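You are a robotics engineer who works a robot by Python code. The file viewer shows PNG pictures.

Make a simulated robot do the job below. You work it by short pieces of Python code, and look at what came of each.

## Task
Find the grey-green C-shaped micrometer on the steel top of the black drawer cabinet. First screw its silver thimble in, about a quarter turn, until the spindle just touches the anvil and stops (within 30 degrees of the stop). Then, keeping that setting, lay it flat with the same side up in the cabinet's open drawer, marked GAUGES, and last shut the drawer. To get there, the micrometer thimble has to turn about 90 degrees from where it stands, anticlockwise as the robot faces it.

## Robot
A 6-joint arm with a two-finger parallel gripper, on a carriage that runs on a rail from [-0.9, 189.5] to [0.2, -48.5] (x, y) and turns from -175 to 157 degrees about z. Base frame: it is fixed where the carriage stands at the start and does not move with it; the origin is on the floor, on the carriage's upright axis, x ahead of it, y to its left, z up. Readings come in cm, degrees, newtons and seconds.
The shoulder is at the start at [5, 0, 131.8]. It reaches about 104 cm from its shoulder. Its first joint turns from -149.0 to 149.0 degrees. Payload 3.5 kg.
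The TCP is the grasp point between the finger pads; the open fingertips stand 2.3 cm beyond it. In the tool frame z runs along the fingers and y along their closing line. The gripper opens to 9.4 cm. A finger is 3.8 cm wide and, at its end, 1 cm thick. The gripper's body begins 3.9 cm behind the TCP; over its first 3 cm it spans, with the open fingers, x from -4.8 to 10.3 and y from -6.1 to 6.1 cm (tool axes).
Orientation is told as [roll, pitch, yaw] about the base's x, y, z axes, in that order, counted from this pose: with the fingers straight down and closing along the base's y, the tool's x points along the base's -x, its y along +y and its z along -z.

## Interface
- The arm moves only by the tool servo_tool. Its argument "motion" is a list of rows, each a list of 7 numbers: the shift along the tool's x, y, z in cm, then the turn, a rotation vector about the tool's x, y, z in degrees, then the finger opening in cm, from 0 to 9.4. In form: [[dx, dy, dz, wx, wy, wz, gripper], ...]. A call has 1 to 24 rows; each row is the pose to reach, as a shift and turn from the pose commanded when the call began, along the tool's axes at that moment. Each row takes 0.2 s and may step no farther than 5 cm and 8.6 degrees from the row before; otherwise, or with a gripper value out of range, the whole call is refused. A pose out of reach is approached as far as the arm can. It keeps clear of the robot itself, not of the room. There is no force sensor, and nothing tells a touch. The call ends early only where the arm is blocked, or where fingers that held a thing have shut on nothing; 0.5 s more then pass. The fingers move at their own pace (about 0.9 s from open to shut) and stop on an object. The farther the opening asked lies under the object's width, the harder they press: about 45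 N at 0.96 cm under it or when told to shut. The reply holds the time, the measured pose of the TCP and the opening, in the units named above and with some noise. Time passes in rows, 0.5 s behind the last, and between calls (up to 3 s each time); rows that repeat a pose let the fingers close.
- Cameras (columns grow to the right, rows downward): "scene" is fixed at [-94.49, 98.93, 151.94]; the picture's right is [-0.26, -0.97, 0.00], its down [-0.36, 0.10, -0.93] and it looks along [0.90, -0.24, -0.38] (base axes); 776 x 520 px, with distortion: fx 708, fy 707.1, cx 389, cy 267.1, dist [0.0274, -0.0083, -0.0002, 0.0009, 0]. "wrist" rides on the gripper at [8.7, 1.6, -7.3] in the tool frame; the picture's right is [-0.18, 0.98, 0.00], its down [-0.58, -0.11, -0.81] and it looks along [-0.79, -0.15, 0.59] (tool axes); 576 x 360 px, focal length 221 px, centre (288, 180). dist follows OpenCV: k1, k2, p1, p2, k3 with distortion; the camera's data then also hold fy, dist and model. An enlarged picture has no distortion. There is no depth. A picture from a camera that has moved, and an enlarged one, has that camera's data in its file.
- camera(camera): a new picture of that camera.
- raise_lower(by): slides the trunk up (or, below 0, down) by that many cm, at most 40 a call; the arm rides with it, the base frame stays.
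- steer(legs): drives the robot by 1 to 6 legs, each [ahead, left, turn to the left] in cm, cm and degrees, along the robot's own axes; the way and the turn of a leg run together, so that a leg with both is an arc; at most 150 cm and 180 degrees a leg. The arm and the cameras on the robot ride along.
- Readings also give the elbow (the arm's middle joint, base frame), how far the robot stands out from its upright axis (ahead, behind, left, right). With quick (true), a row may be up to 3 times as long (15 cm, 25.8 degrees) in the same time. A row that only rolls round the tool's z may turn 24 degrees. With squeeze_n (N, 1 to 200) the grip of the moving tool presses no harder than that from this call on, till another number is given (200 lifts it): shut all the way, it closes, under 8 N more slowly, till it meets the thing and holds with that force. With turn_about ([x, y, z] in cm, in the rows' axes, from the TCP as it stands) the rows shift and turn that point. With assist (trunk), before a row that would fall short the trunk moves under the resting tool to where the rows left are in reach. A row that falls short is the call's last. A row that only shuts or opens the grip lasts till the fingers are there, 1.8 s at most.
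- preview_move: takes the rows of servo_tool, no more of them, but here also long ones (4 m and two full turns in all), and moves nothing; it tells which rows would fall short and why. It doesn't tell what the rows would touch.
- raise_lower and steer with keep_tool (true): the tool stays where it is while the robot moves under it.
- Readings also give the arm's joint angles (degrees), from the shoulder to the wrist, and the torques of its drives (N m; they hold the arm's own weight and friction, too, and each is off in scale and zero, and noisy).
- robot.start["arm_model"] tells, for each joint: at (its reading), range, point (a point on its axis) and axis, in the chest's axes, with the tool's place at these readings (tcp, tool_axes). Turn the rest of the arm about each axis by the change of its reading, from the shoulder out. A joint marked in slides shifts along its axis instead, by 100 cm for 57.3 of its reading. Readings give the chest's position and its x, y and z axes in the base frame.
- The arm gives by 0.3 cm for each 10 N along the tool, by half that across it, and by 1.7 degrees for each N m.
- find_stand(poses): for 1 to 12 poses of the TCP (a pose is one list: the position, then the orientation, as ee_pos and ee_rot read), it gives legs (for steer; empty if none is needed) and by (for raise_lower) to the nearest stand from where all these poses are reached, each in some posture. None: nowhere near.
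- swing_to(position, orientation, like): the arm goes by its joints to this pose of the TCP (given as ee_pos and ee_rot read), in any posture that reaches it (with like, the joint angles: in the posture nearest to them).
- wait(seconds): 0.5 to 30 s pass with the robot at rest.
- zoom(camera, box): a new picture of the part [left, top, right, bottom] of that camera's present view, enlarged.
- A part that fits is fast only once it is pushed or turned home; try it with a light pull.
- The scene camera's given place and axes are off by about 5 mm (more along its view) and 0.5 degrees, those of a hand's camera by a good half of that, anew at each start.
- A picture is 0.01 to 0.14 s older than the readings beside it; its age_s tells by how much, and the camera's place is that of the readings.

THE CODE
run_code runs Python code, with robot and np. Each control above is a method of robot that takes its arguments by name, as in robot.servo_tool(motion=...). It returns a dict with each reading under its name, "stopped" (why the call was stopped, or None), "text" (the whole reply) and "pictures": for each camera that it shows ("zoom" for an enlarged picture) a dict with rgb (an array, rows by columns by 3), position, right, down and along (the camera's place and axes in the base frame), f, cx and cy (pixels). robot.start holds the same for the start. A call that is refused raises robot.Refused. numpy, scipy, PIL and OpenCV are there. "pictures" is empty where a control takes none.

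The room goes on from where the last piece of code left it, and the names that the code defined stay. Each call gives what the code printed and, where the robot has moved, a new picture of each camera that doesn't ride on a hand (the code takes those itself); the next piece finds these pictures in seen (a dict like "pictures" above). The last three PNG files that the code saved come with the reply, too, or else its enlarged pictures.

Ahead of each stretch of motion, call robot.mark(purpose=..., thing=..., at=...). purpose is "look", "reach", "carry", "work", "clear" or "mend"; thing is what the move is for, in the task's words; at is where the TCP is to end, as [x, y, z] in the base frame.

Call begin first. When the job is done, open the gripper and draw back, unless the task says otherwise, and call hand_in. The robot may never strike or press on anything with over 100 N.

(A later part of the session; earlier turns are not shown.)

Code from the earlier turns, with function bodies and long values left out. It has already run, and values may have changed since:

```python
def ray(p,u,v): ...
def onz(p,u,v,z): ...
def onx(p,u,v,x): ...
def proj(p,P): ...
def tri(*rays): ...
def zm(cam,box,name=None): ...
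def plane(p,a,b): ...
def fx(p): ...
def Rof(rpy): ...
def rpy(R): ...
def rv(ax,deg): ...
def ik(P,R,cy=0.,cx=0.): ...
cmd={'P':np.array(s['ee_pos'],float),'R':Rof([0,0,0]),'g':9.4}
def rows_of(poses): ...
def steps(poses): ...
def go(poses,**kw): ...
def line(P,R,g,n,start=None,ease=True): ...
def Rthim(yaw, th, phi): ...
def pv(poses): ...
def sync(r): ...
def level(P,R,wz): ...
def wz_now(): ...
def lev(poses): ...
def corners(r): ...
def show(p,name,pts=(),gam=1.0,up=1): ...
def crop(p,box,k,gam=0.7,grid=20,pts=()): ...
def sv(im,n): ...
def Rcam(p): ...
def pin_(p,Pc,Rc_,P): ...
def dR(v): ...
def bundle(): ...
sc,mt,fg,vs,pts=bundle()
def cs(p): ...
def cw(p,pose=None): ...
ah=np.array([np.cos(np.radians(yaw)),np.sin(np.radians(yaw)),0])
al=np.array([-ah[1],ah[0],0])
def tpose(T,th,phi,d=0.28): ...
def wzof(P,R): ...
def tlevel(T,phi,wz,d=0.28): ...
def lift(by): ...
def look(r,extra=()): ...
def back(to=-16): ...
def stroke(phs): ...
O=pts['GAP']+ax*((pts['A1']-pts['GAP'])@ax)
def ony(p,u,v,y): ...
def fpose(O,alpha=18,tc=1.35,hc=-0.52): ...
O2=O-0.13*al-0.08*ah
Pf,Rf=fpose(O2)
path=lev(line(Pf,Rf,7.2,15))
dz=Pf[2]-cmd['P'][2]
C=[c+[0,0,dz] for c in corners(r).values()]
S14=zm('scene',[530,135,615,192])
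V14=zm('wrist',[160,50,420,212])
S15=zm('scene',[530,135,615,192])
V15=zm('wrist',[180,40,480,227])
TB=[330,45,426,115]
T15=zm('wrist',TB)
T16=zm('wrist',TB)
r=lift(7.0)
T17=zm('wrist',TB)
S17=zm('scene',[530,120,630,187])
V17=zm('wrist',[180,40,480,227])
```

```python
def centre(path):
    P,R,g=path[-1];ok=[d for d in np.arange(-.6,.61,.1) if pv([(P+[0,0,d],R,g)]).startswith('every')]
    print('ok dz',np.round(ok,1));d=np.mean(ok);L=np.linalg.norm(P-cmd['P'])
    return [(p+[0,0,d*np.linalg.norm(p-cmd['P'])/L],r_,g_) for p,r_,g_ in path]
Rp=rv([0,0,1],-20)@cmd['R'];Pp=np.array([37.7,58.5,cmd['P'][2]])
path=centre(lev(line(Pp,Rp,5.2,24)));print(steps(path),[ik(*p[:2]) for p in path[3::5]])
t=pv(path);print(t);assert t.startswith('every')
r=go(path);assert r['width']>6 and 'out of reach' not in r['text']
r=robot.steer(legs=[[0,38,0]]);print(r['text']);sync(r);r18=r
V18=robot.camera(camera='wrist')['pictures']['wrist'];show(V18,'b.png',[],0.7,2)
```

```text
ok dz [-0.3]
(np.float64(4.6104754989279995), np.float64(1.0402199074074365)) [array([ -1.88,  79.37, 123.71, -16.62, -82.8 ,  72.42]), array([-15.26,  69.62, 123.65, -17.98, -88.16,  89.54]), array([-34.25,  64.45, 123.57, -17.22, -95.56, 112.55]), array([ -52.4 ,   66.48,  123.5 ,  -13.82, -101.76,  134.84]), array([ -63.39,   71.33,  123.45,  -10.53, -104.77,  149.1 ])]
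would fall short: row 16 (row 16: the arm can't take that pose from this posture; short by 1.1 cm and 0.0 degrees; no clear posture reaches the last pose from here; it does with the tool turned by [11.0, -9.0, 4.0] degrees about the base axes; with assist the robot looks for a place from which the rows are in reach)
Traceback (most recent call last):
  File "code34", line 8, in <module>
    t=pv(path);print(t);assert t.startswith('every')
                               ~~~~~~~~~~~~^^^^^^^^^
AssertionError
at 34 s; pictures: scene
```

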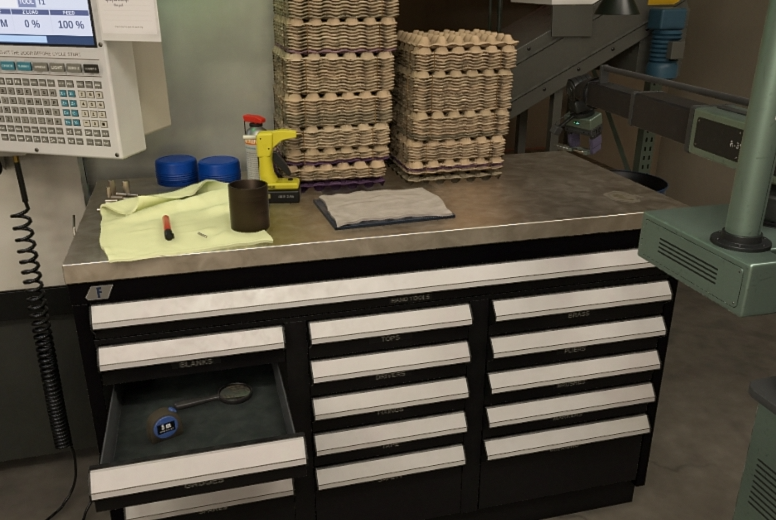

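```python
base=lev(line(Pp,Rp,5.2,24))
def okk(p): return pv(p).startswith('every')
for k in(0,4,9,14,19):
    P,R,g=base[k];print(k,[round(float(d),2) for d in np.arange(-.8,.81,.1) if okk([(P+[0,0,d],R,g)])])
L=np.linalg.norm(base[-1][0]-cmd['P'])
for d in np.arange(-.8,.41,.1):
    print(round(d,1),pv([(p+[0,0,d*np.linalg.norm(p-cmd['P'])/L],r_,g_) for p,r_,g_ in base])[:110])
```

```text
0 [-0.3, -0.2, -0.1, -0.0, 0.1, 0.2]
4 [-0.2, -0.1, -0.0, 0.1, 0.2]
9 [-0.1, -0.0, 0.1, 0.2]
14 [-0.2, -0.1, -0.0, 0.1, 0.2]
19 []
-0.8 would fall short: row 6, 7, 9, 10, 11, 12, 13, 19, 20, 21, 22, 23, 24 (row 6: the arm can't take that pose fro
-0.7 would fall short: row 6, 7, 9, 10, 11, 12, 20, 22, 23, 24 (row 6: the arm can't take that pose from this postu
-0.6 would fall short: row 9, 10, 11, 20, 22, 23, 24 (row 9: the arm can't take that pose from this posture; short 
-0.5 would fall short: row 9 (row 9: the arm can't take that pose from this posture; short by 1.1 cm and 0.0 degree
-0.4 every row is in reach
-0.3 would fall short: row 16 (row 16: the arm can't take that pose from this posture; short by 1.1 cm and 0.0 degr
-0.2 would fall short: row 16 (row 16: the arm can't take that pose from this posture; short by 2.2 cm and 1.0 degr
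-0.1 would fall short: row 14, 16, 17, 18, 19 (row 14: the arm can't take that pose from this posture; short by 1.2
-0.0 would fall short: row 14, 15, 16, 17, 18, 19, 21 (row 14: the arm can't take that pose from this posture; shor
0.1 would fall short: row 14, 15, 16, 17, 18, 19, 20, 21, 22, 23, 24 (row 14: the arm can't take that pose from th
0.2 would fall short: row 13, 14, 15, 16, 17, 18, 19, 20, 21, 22, 23, 24 (row 13: the arm can't take that pose fro
0.3 would fall short: row 13, 14, 15, 16, 17, 18, 19, 20, 21, 22, 23, 24 (row 13: the arm can't take that pose fro
0.4 would fall short: row 13, 14, 15, 16, 17, 18, 19, 20, 21, 22, 23, 24 (row 13: the arm can't take that pose fro
at 34 s; pictures: scene
```

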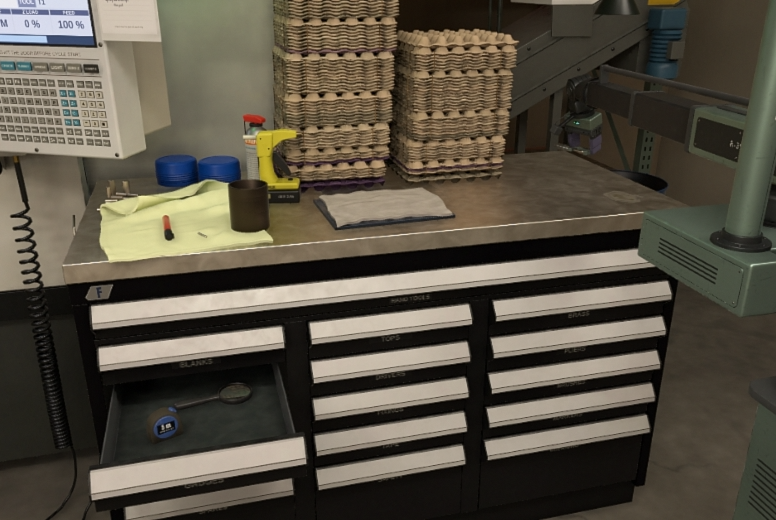

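```python
def prof(m,e):
    out=[]
    for p,r_,g_ in base:
        t=np.linalg.norm(p-cmd['P'])/L;out.append((p+[0,0,np.polyval(np.polyfit([0,.5,1],[-.03,m,e],2),t)],r_,g_))
    return out
es=np.arange(-.7,.01,.1);print('    ',es)
for m in np.arange(-.3,.16,.05): print(round(m,2),[int(okk(prof(m,e))) for e in es])
```

```text
[-0.7 -0.6 -0.5 -0.4 -0.3 -0.2 -0.1 -0. ]
-0.3 [0, 0, 0, 0, 0, 0, 0, 0]
-0.25 [0, 0, 0, 0, 0, 0, 0, 0]
-0.2 [0, 0, 1, 1, 1, 0, 0, 0]
-0.15 [0, 0, 1, 1, 0, 0, 0, 0]
-0.1 [0, 0, 1, 0, 0, 0, 0, 0]
-0.05 [0, 0, 0, 0, 0, 0, 0, 0]
-0.0 [0, 0, 0, 0, 0, 0, 0, 0]
0.05 [0, 0, 0, 0, 0, 0, 0, 0]
0.1 [0, 0, 0, 0, 0, 0, 0, 0]
0.15 [0, 0, 0, 0, 0, 0, 0, 0]
at 34 s; pictures: scene
```

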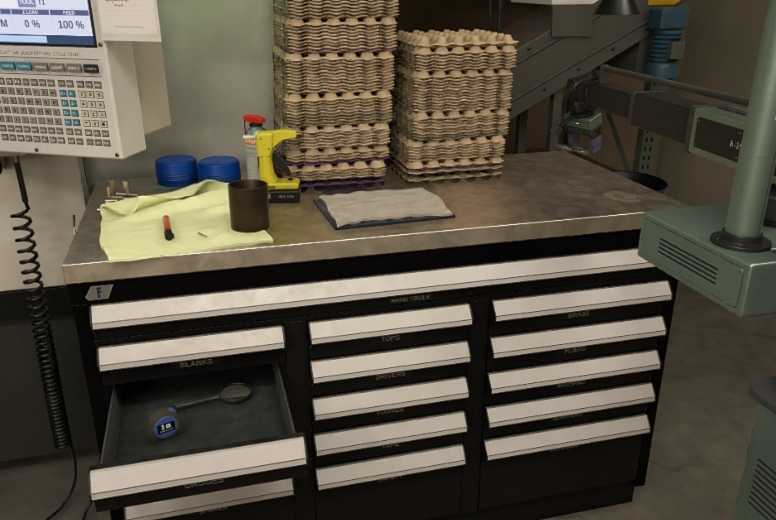

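```python
path=prof(-.18,-.45);assert okk(path)
r=go(path);print(r['text']);sync(r)
if r['width']>6 and 'out of reach' not in r['text']:
    r=robot.steer(legs=[[0,38,0]]);print(r['text']);sync(r);r18=r
V18=robot.camera(camera='wrist')['pictures']['wrist'];show(V18,'b.png',[],0.7,2)
```

```text
stopped None | pos [82.47, 2.78, 107.4] cmd [ 37.7   58.5  106.95] | rot [1.7, -18.2, -70.8] cmd [  1.69 -17.99 -87.34] | w 6.37 | tq [0.0, -0.23, -0.02, 0.16, -0.37, 0.09, -0.04]
t: 35.6
ee_pos: [82.47, 2.78, 107.4]
ee_rot: [1.7, -18.2, -70.8]
width: 6.37
joint angles: [-5.9, 0.0, 10.2, 10.2, -17.5, -84.3, 77.4]
joint torques: [0.0, -0.23, -0.02, 0.16, -0.37, 0.09, -0.04]
elbow: [70.34, 6.78, 123.84]
out of reach, approached as far as the arm can: row 6 (row 6: the arm can't take that pose from this posture; short by 1.0 cm and 0.0 degrees)
joints allow a turn about the tool's z of: [90.0, -250.0]
trunk travel left (down, up): [-76.2, 20.8]
robot x, y, heading: [-0.29, 0.07, -0.1]
stands out: [87.5, 28.7, 210.6, 69.6]
chest position: [-0.03, -0.04, 123.79]
chest axes: [[1.0, -0.0001, -0.0002], [0.0001, 1.0, 0.0002], [0.0002, -0.0002, 1.0]]
at 36 s; pictures: scene, b.png
```

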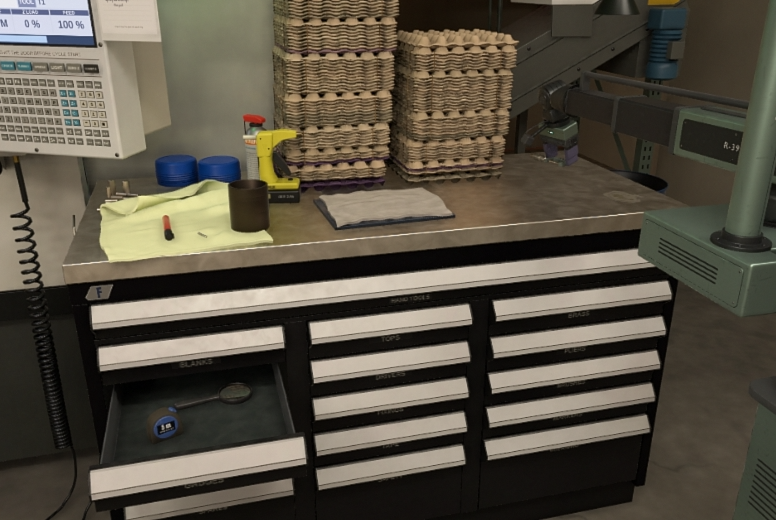

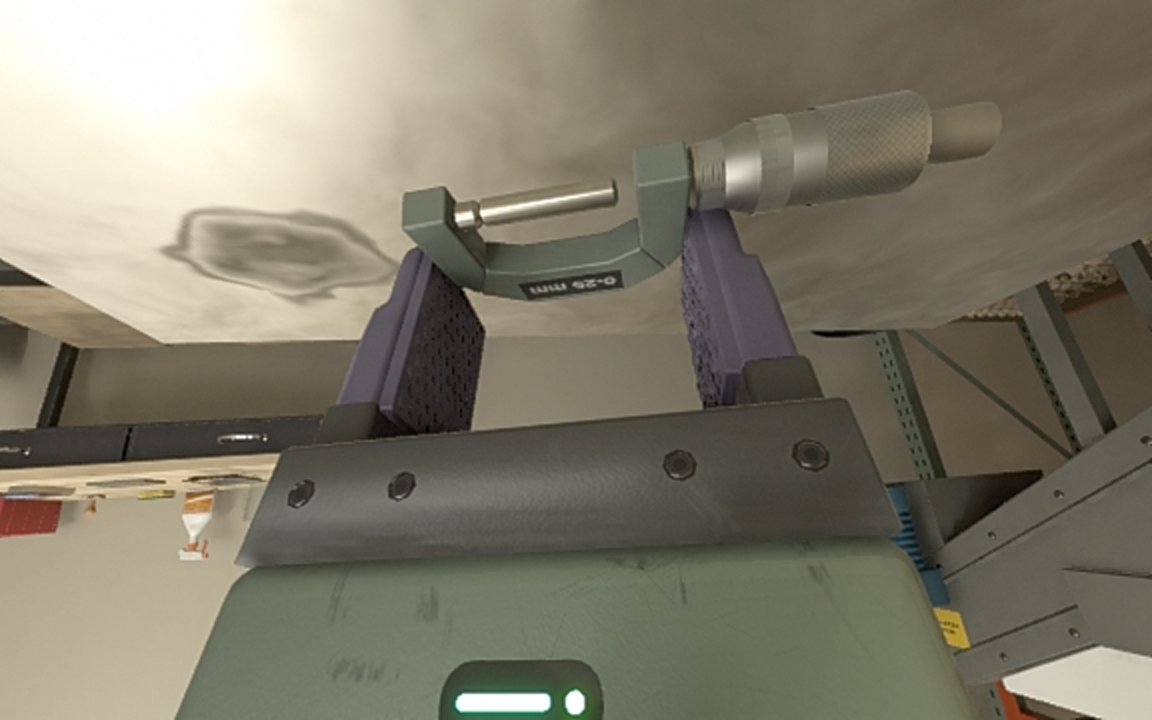

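```python
Rp=rv([0,0,1],-20)@Rof([1.75,-17.8,-67.05]);Pp=level([37.7,58.5,0],Rp,123.78)
j=ik(Pp,Rp);sl=3.64+(j[1]-52.72)/3.49
like=[float(v) for v in(j[0],0,sl,sl,j[3],j[4],j[5])];print(Pp,like)
try:
    r=robot.swing_to(position=[float(v) for v in Pp],orientation=[float(v) for v in rpy(Rp)],like=like);print(r['text']);sync(r)
    if r['width']>6 and np.linalg.norm(cmd['P']-Pp)<1:
        r=robot.steer(legs=[[0,38,0]]);print(r['text']);sync(r);r18=r
except robot.Refused as e: print('refused',e)
V18=robot.camera(camera='wrist')['pictures']['wrist'];show(V18,'b.png',[],0.7,2)
```

```text
[ 37.7   58.5  107.41] [-63.40315853524325, 0.0, 8.953064441059981, 8.953064441059981, -10.550126631399449, -104.52230321753352, 148.83111394489578]
t: 38.1
ee_pos: [37.66, 58.53, 107.44]
ee_rot: [1.7, -18.0, -87.0]
width: 6.37
joint angles: [-63.5, 0.0, 9.0, 9.0, -10.7, -104.7, 148.8]
joint torques: [0.24, -0.22, -0.13, 0.18, -0.25, -0.26, -0.04]
elbow: [32.38, 54.48, 123.8]
trunk travel left (down, up): [-76.2, 20.8]
robot x, y, heading: [-0.29, 0.07, -0.1]
stands out: [42.3, 28.7, 210.6, 69.6]
chest position: [-0.06, -0.01, 123.79]
chest axes: [[1.0, -0.0001, -0.0001], [0.0001, 1.0, -0.0001], [0.0001, 0.0001, 1.0]]
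t: 40.7
ee_pos: [37.08, 96.58, 107.46]
ee_rot: [1.7, -18.1, -86.4]
width: 6.37
joint angles: [-63.4, 0.0, 9.0, 9.0, -10.6, -104.7, 148.8]
joint torques: [-0.1, -0.22, -0.04, 0.2, -0.4, -0.35, -0.01]
elbow: [31.82, 92.71, 123.96]
trunk travel left (down, up): [-76.3, 20.7]
robot x, y, heading: [0.01, 37.73, 0.5]
stands out: [42.4, 28.7, 173.0, 107.1]
chest position: [-0.08, 37.55, 123.77]
chest axes: [[1.0, 0.0098, -0.0001], [-0.0098, 1.0, -0.0002], [0.0001, 0.0002, 1.0]]
at 41 s; pictures: scene, b.png
```

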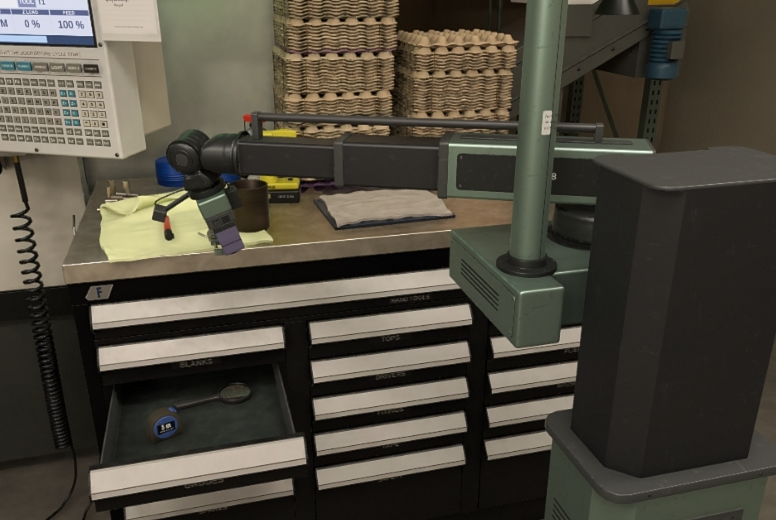

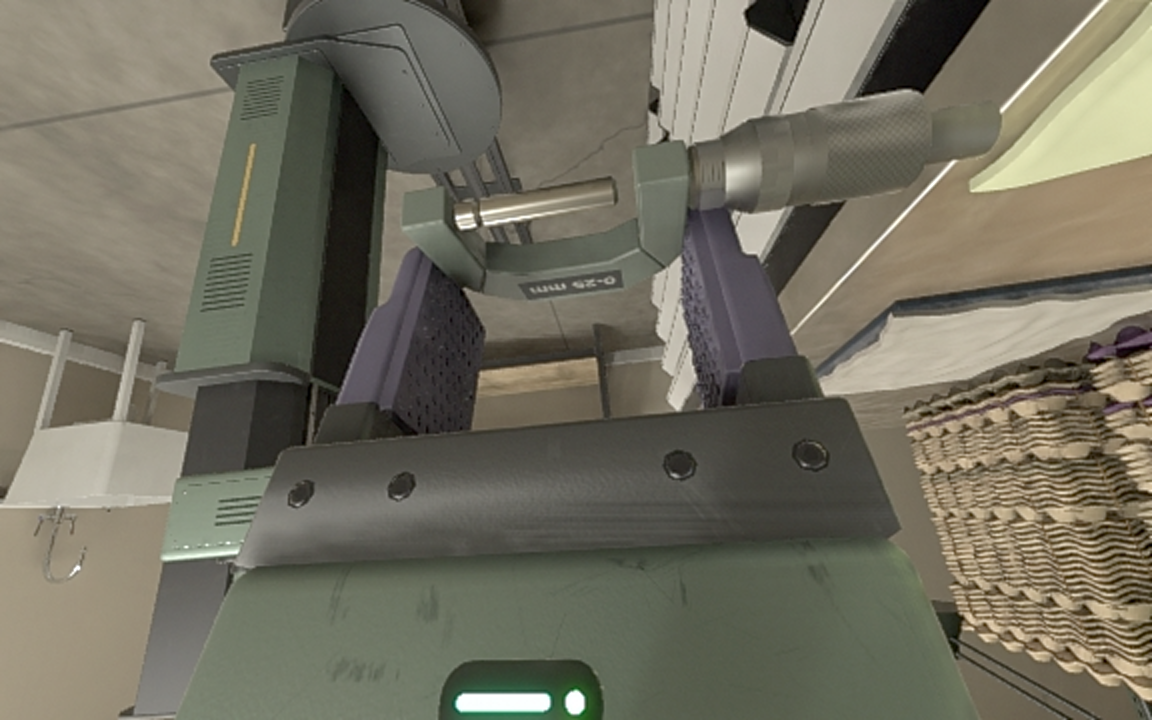

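```python
Rg_=Rof([1.75,-17.8,-67.05]);Pg_=np.array([93.35,-10.64,100.39])
held={k:Rg_.T@(pts[k]+O2-O-Pg_) for k in('A1','A2','RE','B1','L1','L3')}
def heldpts(r): return [np.array(r['ee_pos'])+Rof(r['ee_rot'])@v for v in held.values()]
S18=zm('scene',[165,185,285,265]);show(cs(S18),'a.png',heldpts(r18)+list(corners(r18).values()),0.7,2)
```

```text
at 41 s; pictures: a.png
```

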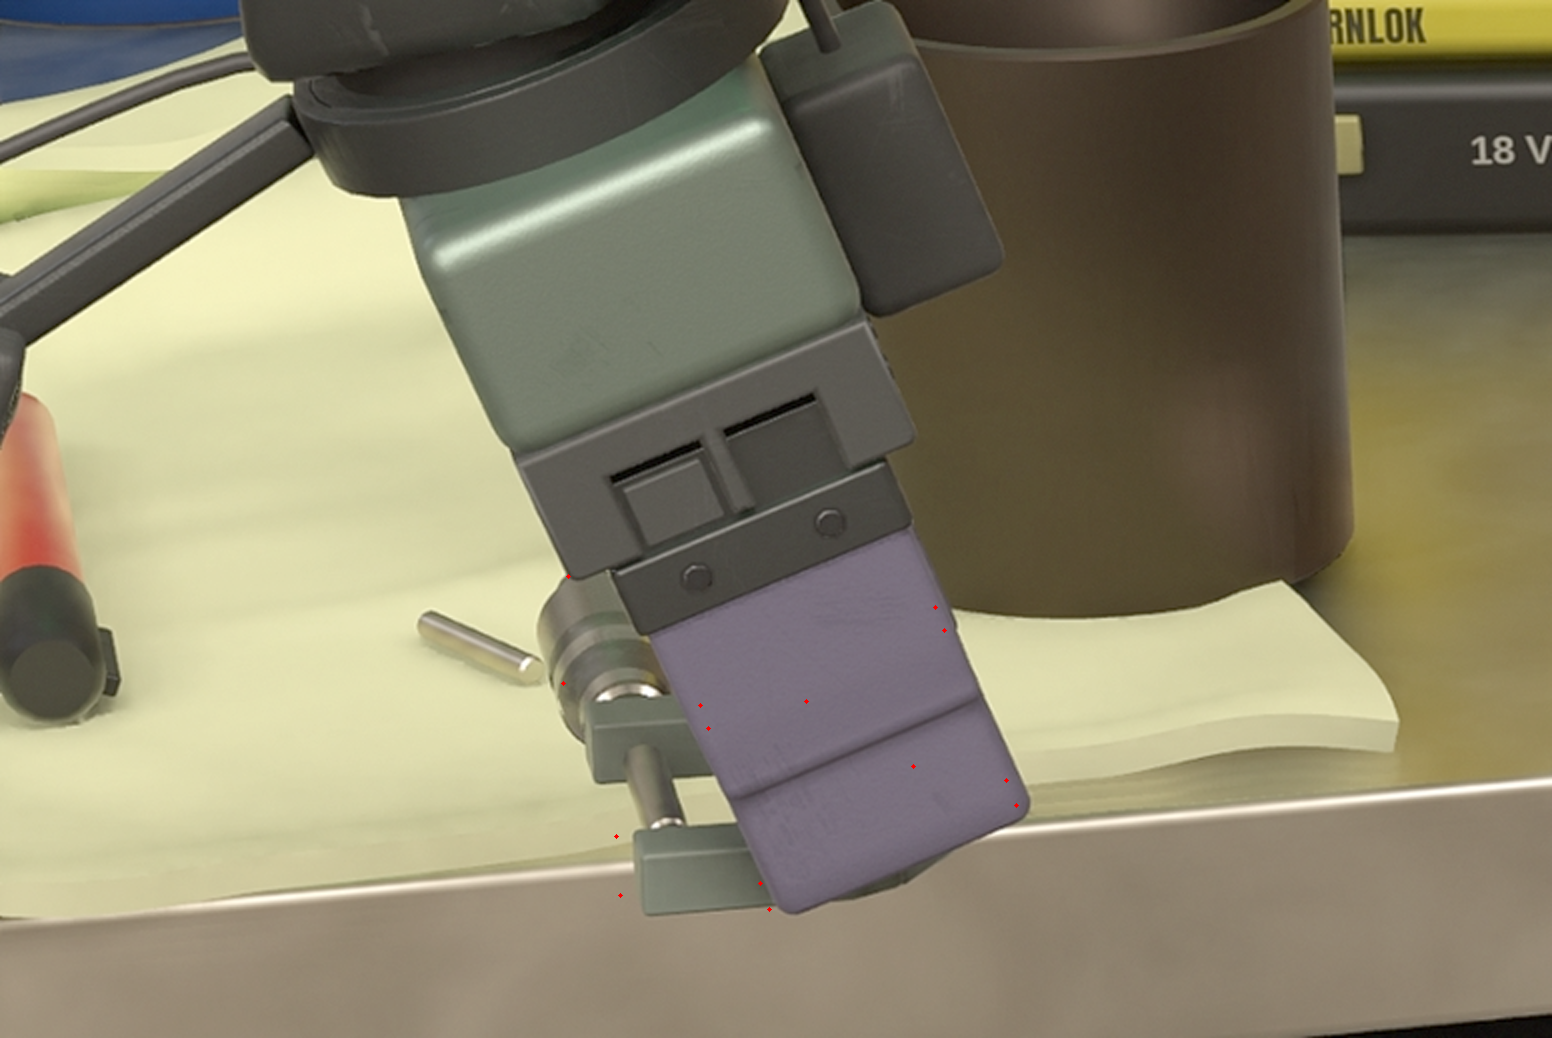

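```python
robot.mark(purpose='carry',thing='micrometer',at=[37.1,96.6,60.4])
r=lift(-40);r19=r
S19=zm('scene',[130,330,320,470]);show(cs(S19),'a.png',heldpts(r19)+list(corners(r19).values()),0.6,2)
V19=robot.camera(camera='wrist')['pictures']['wrist'];sv(crop(V19,(0,0,576,360),2,0.6,40),'b.png')
V19z=zm('wrist',[0,0,240,150]);sv(crop(V19z,(0,0,576,360),2,0.6,40),'c.png')
```

```text
stopped None | pos [37.01, 96.49, 67.43] cmd [37.08 96.58 67.46] | rot [1.7, -18.1, -86.4] | w 6.37 | tq [0.1, -0.2, 0.31, 0.38, -0.29, -0.25, 0.01] chest [-0.29, 37.58, 83.77]
at 46 s; pictures: scene, a.png, b.png, c.png
```

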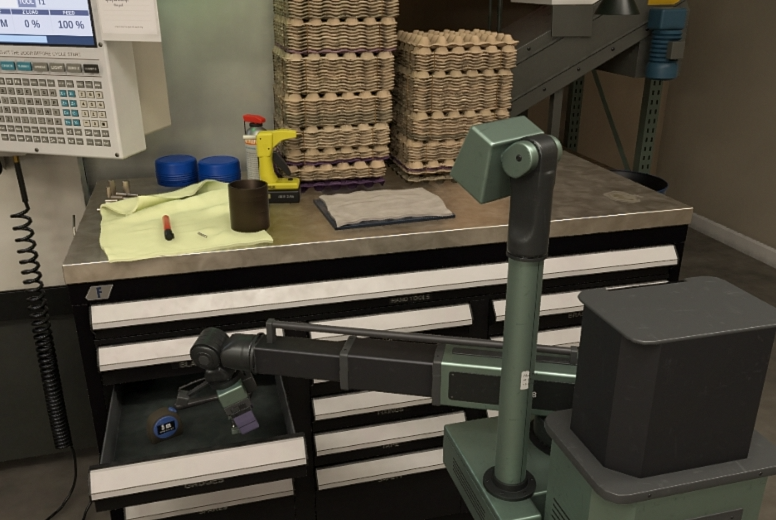

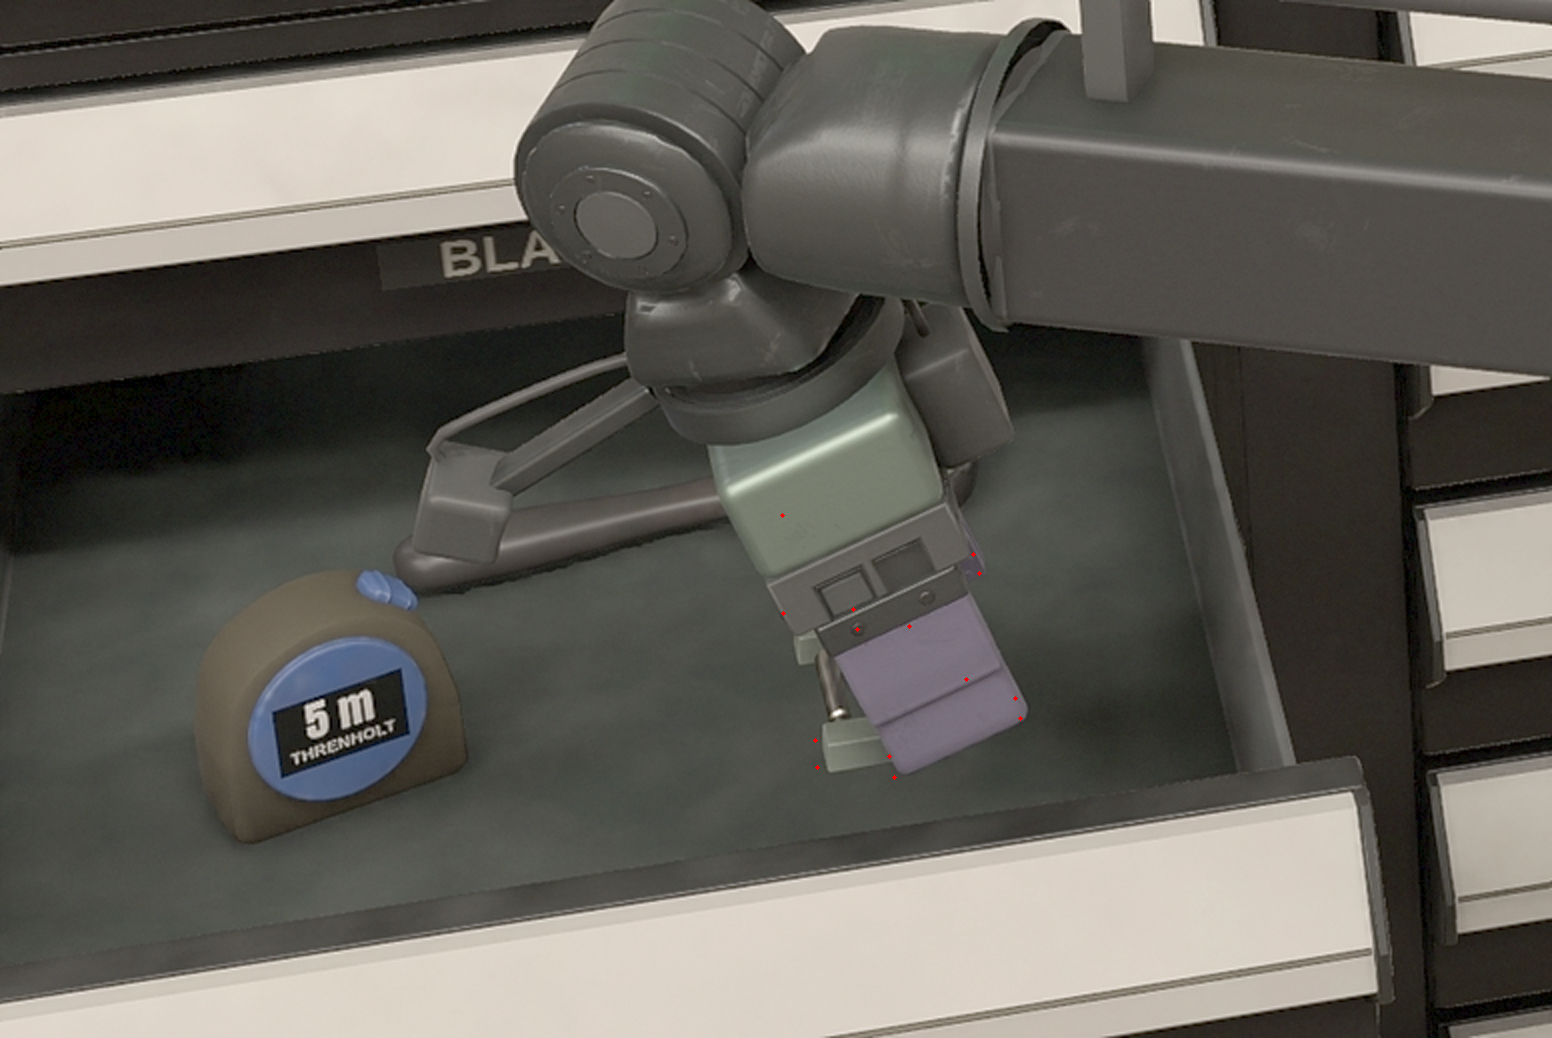

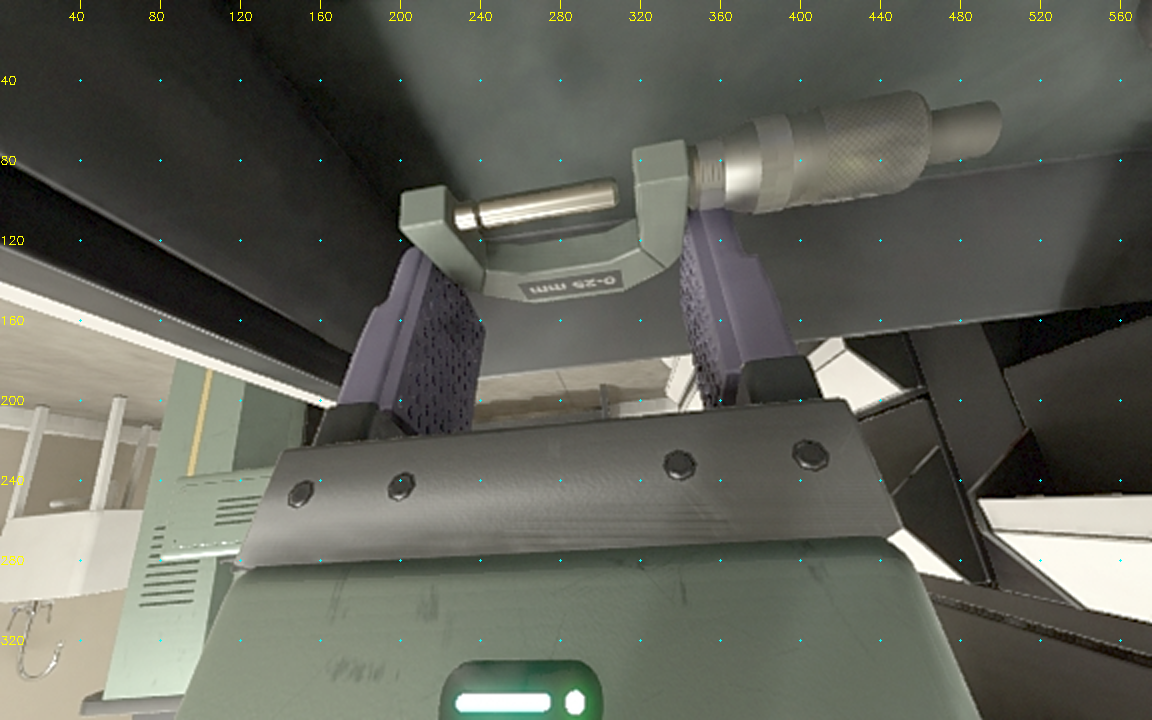

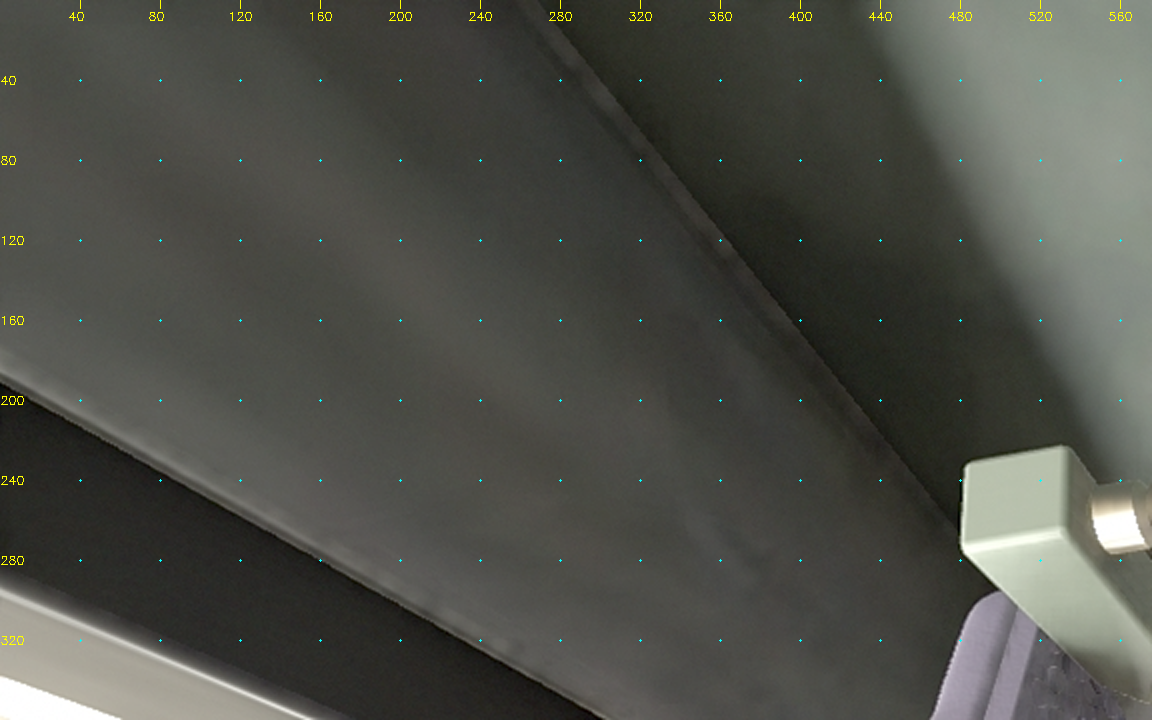

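```python
V19e=zm('wrist',[440,50,576,135]);sv(crop(V19e,(0,0,576,360),2,0.6,40),'a.png')
S19e=zm('scene',[245,380,335,440]);sv(crop(S19e,(0,0,776,517),2,0.5,40,heldpts(r19)+list(corners(r19).values())),'b.png')
```

```text
at 46 s; pictures: a.png, b.png
```

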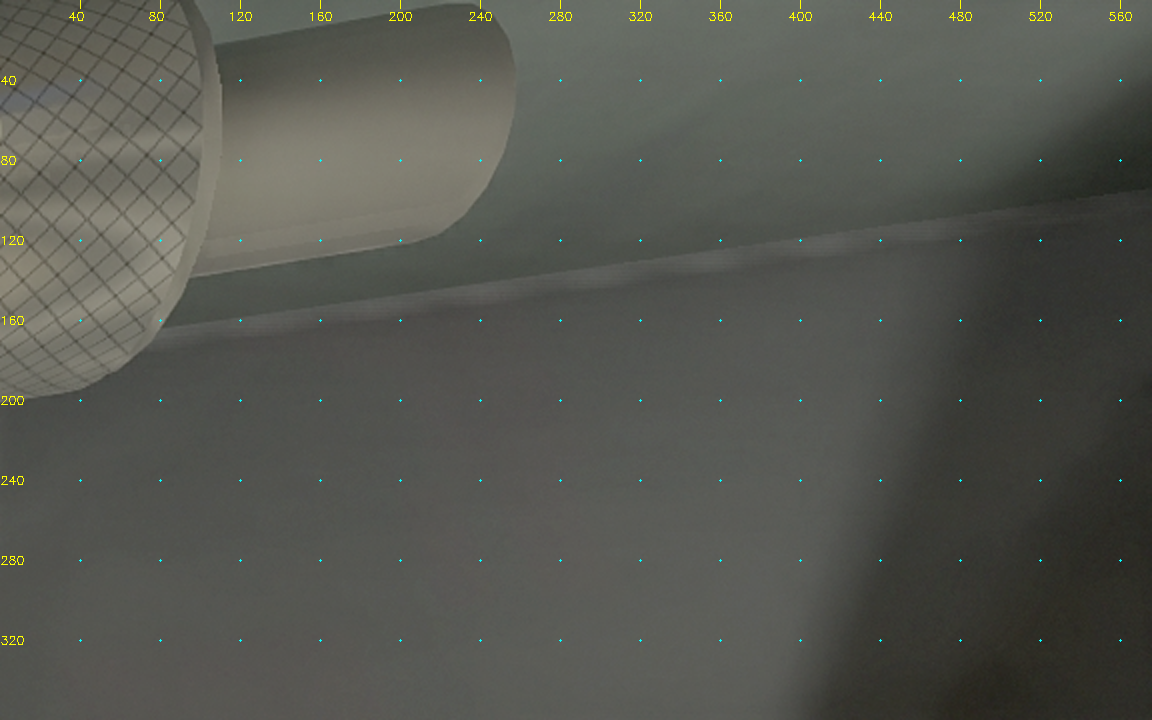

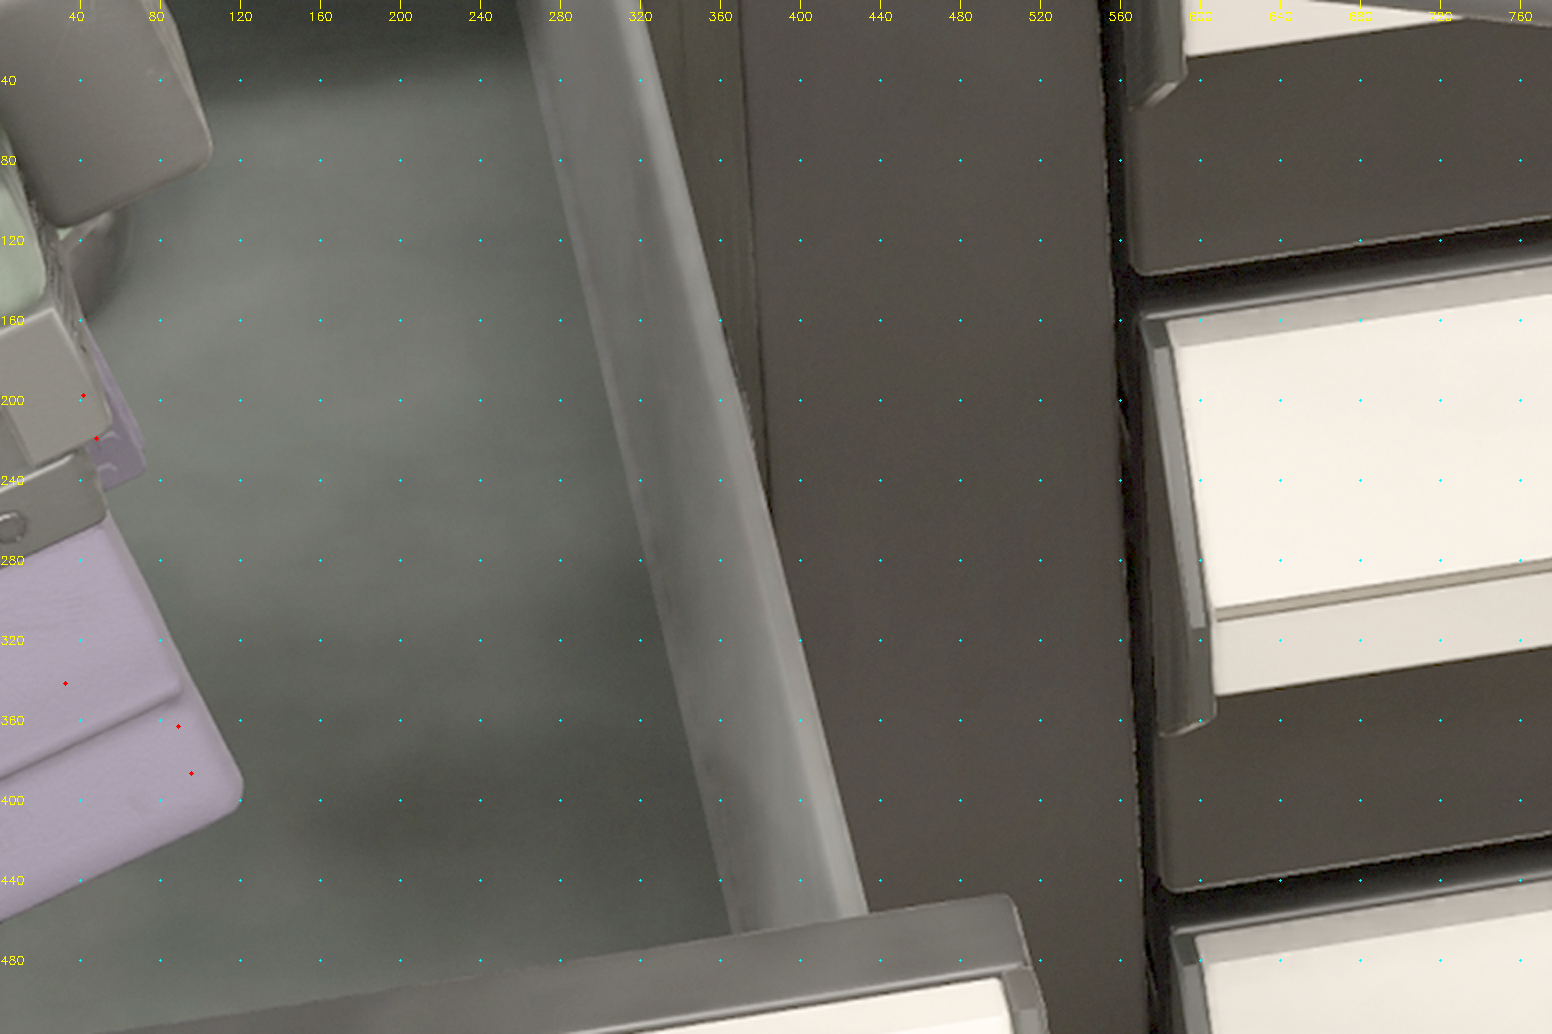

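```python
q=cs(S19e);n,c=plane(q,(366,465),(259,0))
P19=np.array([37.05,96.53,67.45]);R19=Rof(r19['ee_rot'])
cp=P19+R19@[-1.82,6.37/2+.04,2.28];print('offset',onx(q,73,234,cp[0])-cp)
for off in(0,-0.25):
    for uv in((82,163.5),(572,94.5)):
        o,d=ray(cw(V19e,(P19+[0,off,0],R19)),*uv);print(off,o+d*(c-n@o)/(n@d))
for uv in((268,0),(478,266)): print(onz(cw(V19z,(P19,R19)),*uv,57.4))
```

```text
offset [-0.   -0.32 -0.09]
0 [54.8  87.03 57.18]
0 [65.69 87.07 57.16]
-0.25 [54.57 87.05 57.38]
-0.25 [65.31 87.09 57.36]
[28.44 99.71 57.4 ]
[28.43 89.5  57.4 ]
at 46 s; pictures: none, as the robot has not moved
```

```python
T19=zm('wrist',TB)
r=lift(-7.1);r20=r
T20=zm('wrist',TB)
V20=robot.camera(camera='wrist')['pictures']['wrist'];sv(crop(V20,(0,0,576,360),2,0.6,40),'a.png')
V20e=zm('wrist',[400,90,576,200]);sv(crop(V20e,(0,0,576,360),2,0.6,40),'b.png')
sv(np.hstack([(255*(t['rgb'][:,:450]/255.)**.7).astype(np.uint8) for t in(T17,T19,T20)]),'c.png')
```

```text
stopped None | pos [36.89, 96.51, 60.41] cmd [37.08 96.58 60.36] | rot [2.1, -17.9, -86.6] | w 6.36 | tq [-0.02, -0.21, 0.56, 0.56, 0.23, -0.13, -0.08] chest [-0.22, 37.59, 76.73]
at 47 s; pictures: scene, a.png, b.png, c.png
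```

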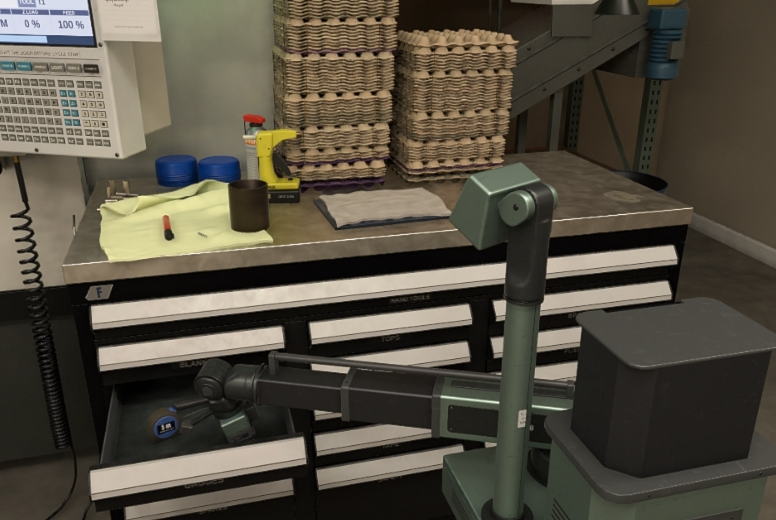

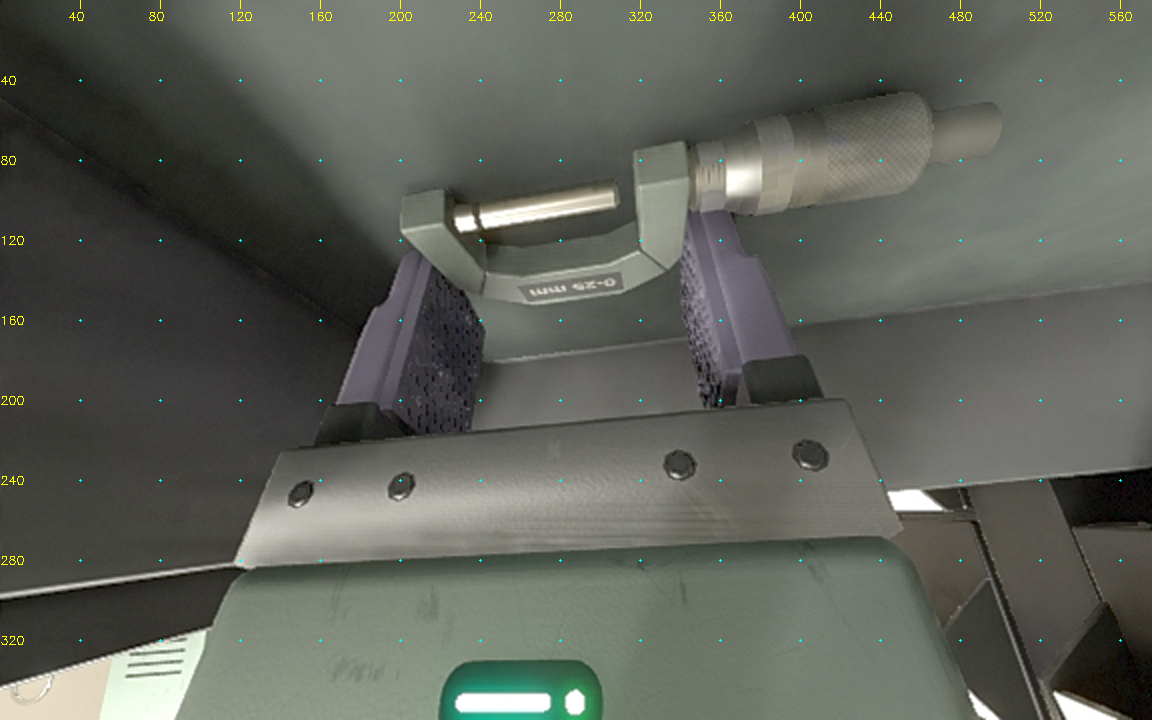

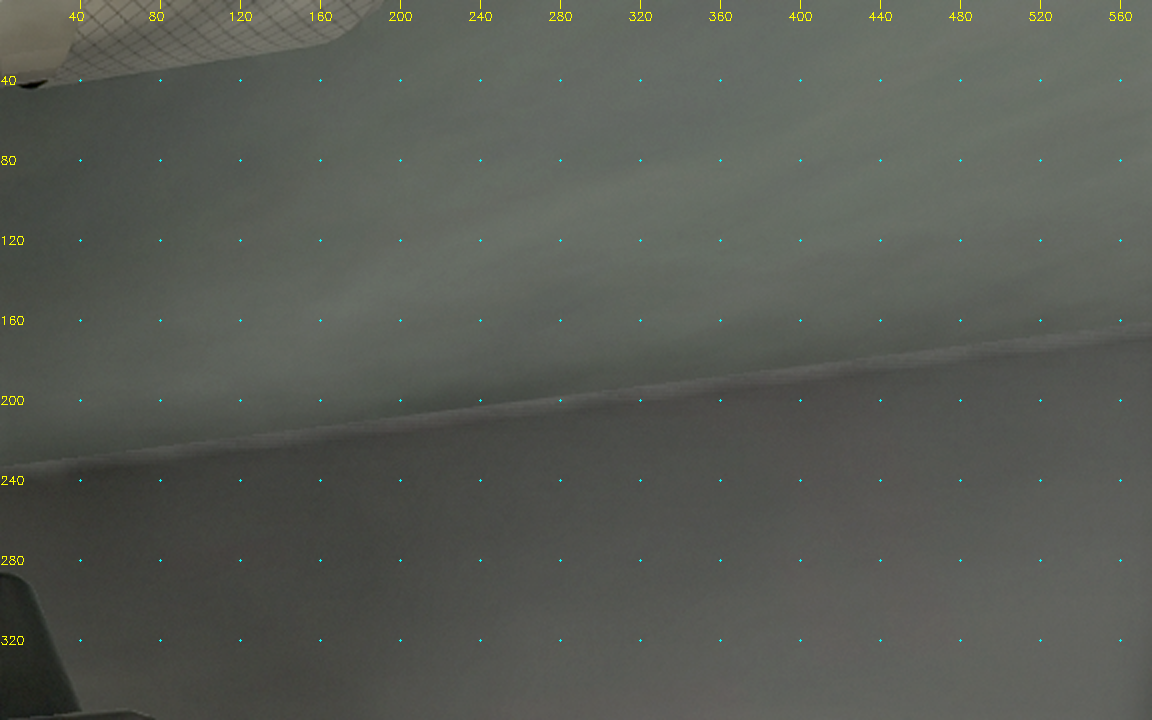

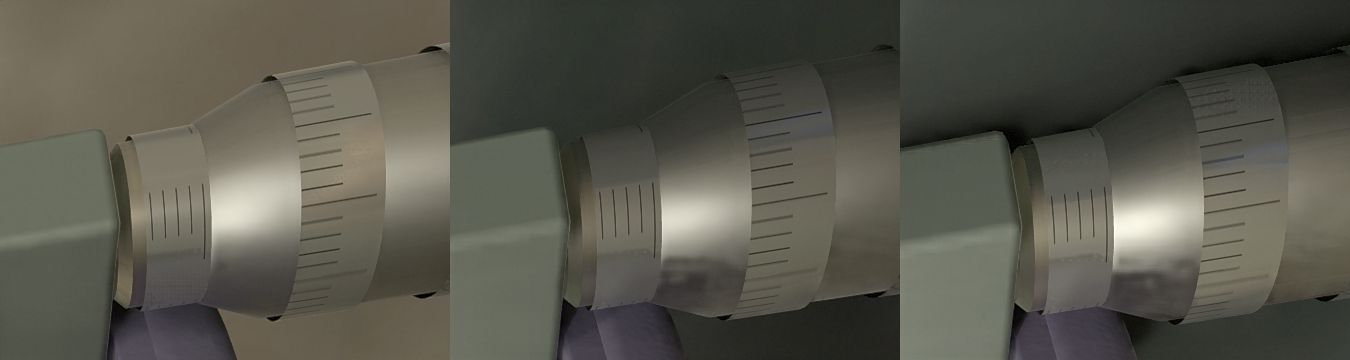

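```python
robot.mark(purpose='clear',thing='micrometer',at=[37.1,96.6,72.4])
r=go([(cmd['P'],cmd['R'],7.3)]);assert r['width']>7.1
T21=zm('wrist',TB);V21=zm('wrist',[180,30,520,242]);show(V21,'a.png',[],0.7,2)
r=lift(12);r22=r
S22=zm('scene',[130,330,320,470]);show(cs(S22),'b.png',heldpts(r20),0.6,2)
sv(np.hstack([(255*(t['rgb'][:,:450]/255.)**.7).astype(np.uint8) for t in(T15,T20,T21)]),'c.png')
```

```text
stopped None | pos [36.9, 96.53, 60.21] cmd [37.08 96.58 60.36] | rot [1.6, -17.9, -86.4] cmd [  1.7 -18.1 -86.4] | w 7.37 | tq [0.05, -0.22, 0.29, 0.36, -0.24, -0.29, -0.02]
stopped None | pos [36.92, 96.46, 72.36] cmd [37.08 96.58 72.36] | rot [1.8, -17.9, -86.4] | w 7.37 | tq [0.19, -0.22, 0.09, 0.18, -0.25, -0.17, -0.04] chest [-0.14, 37.55, 88.78]
at 50 s; pictures: scene, a.png, b.png, c.png
```

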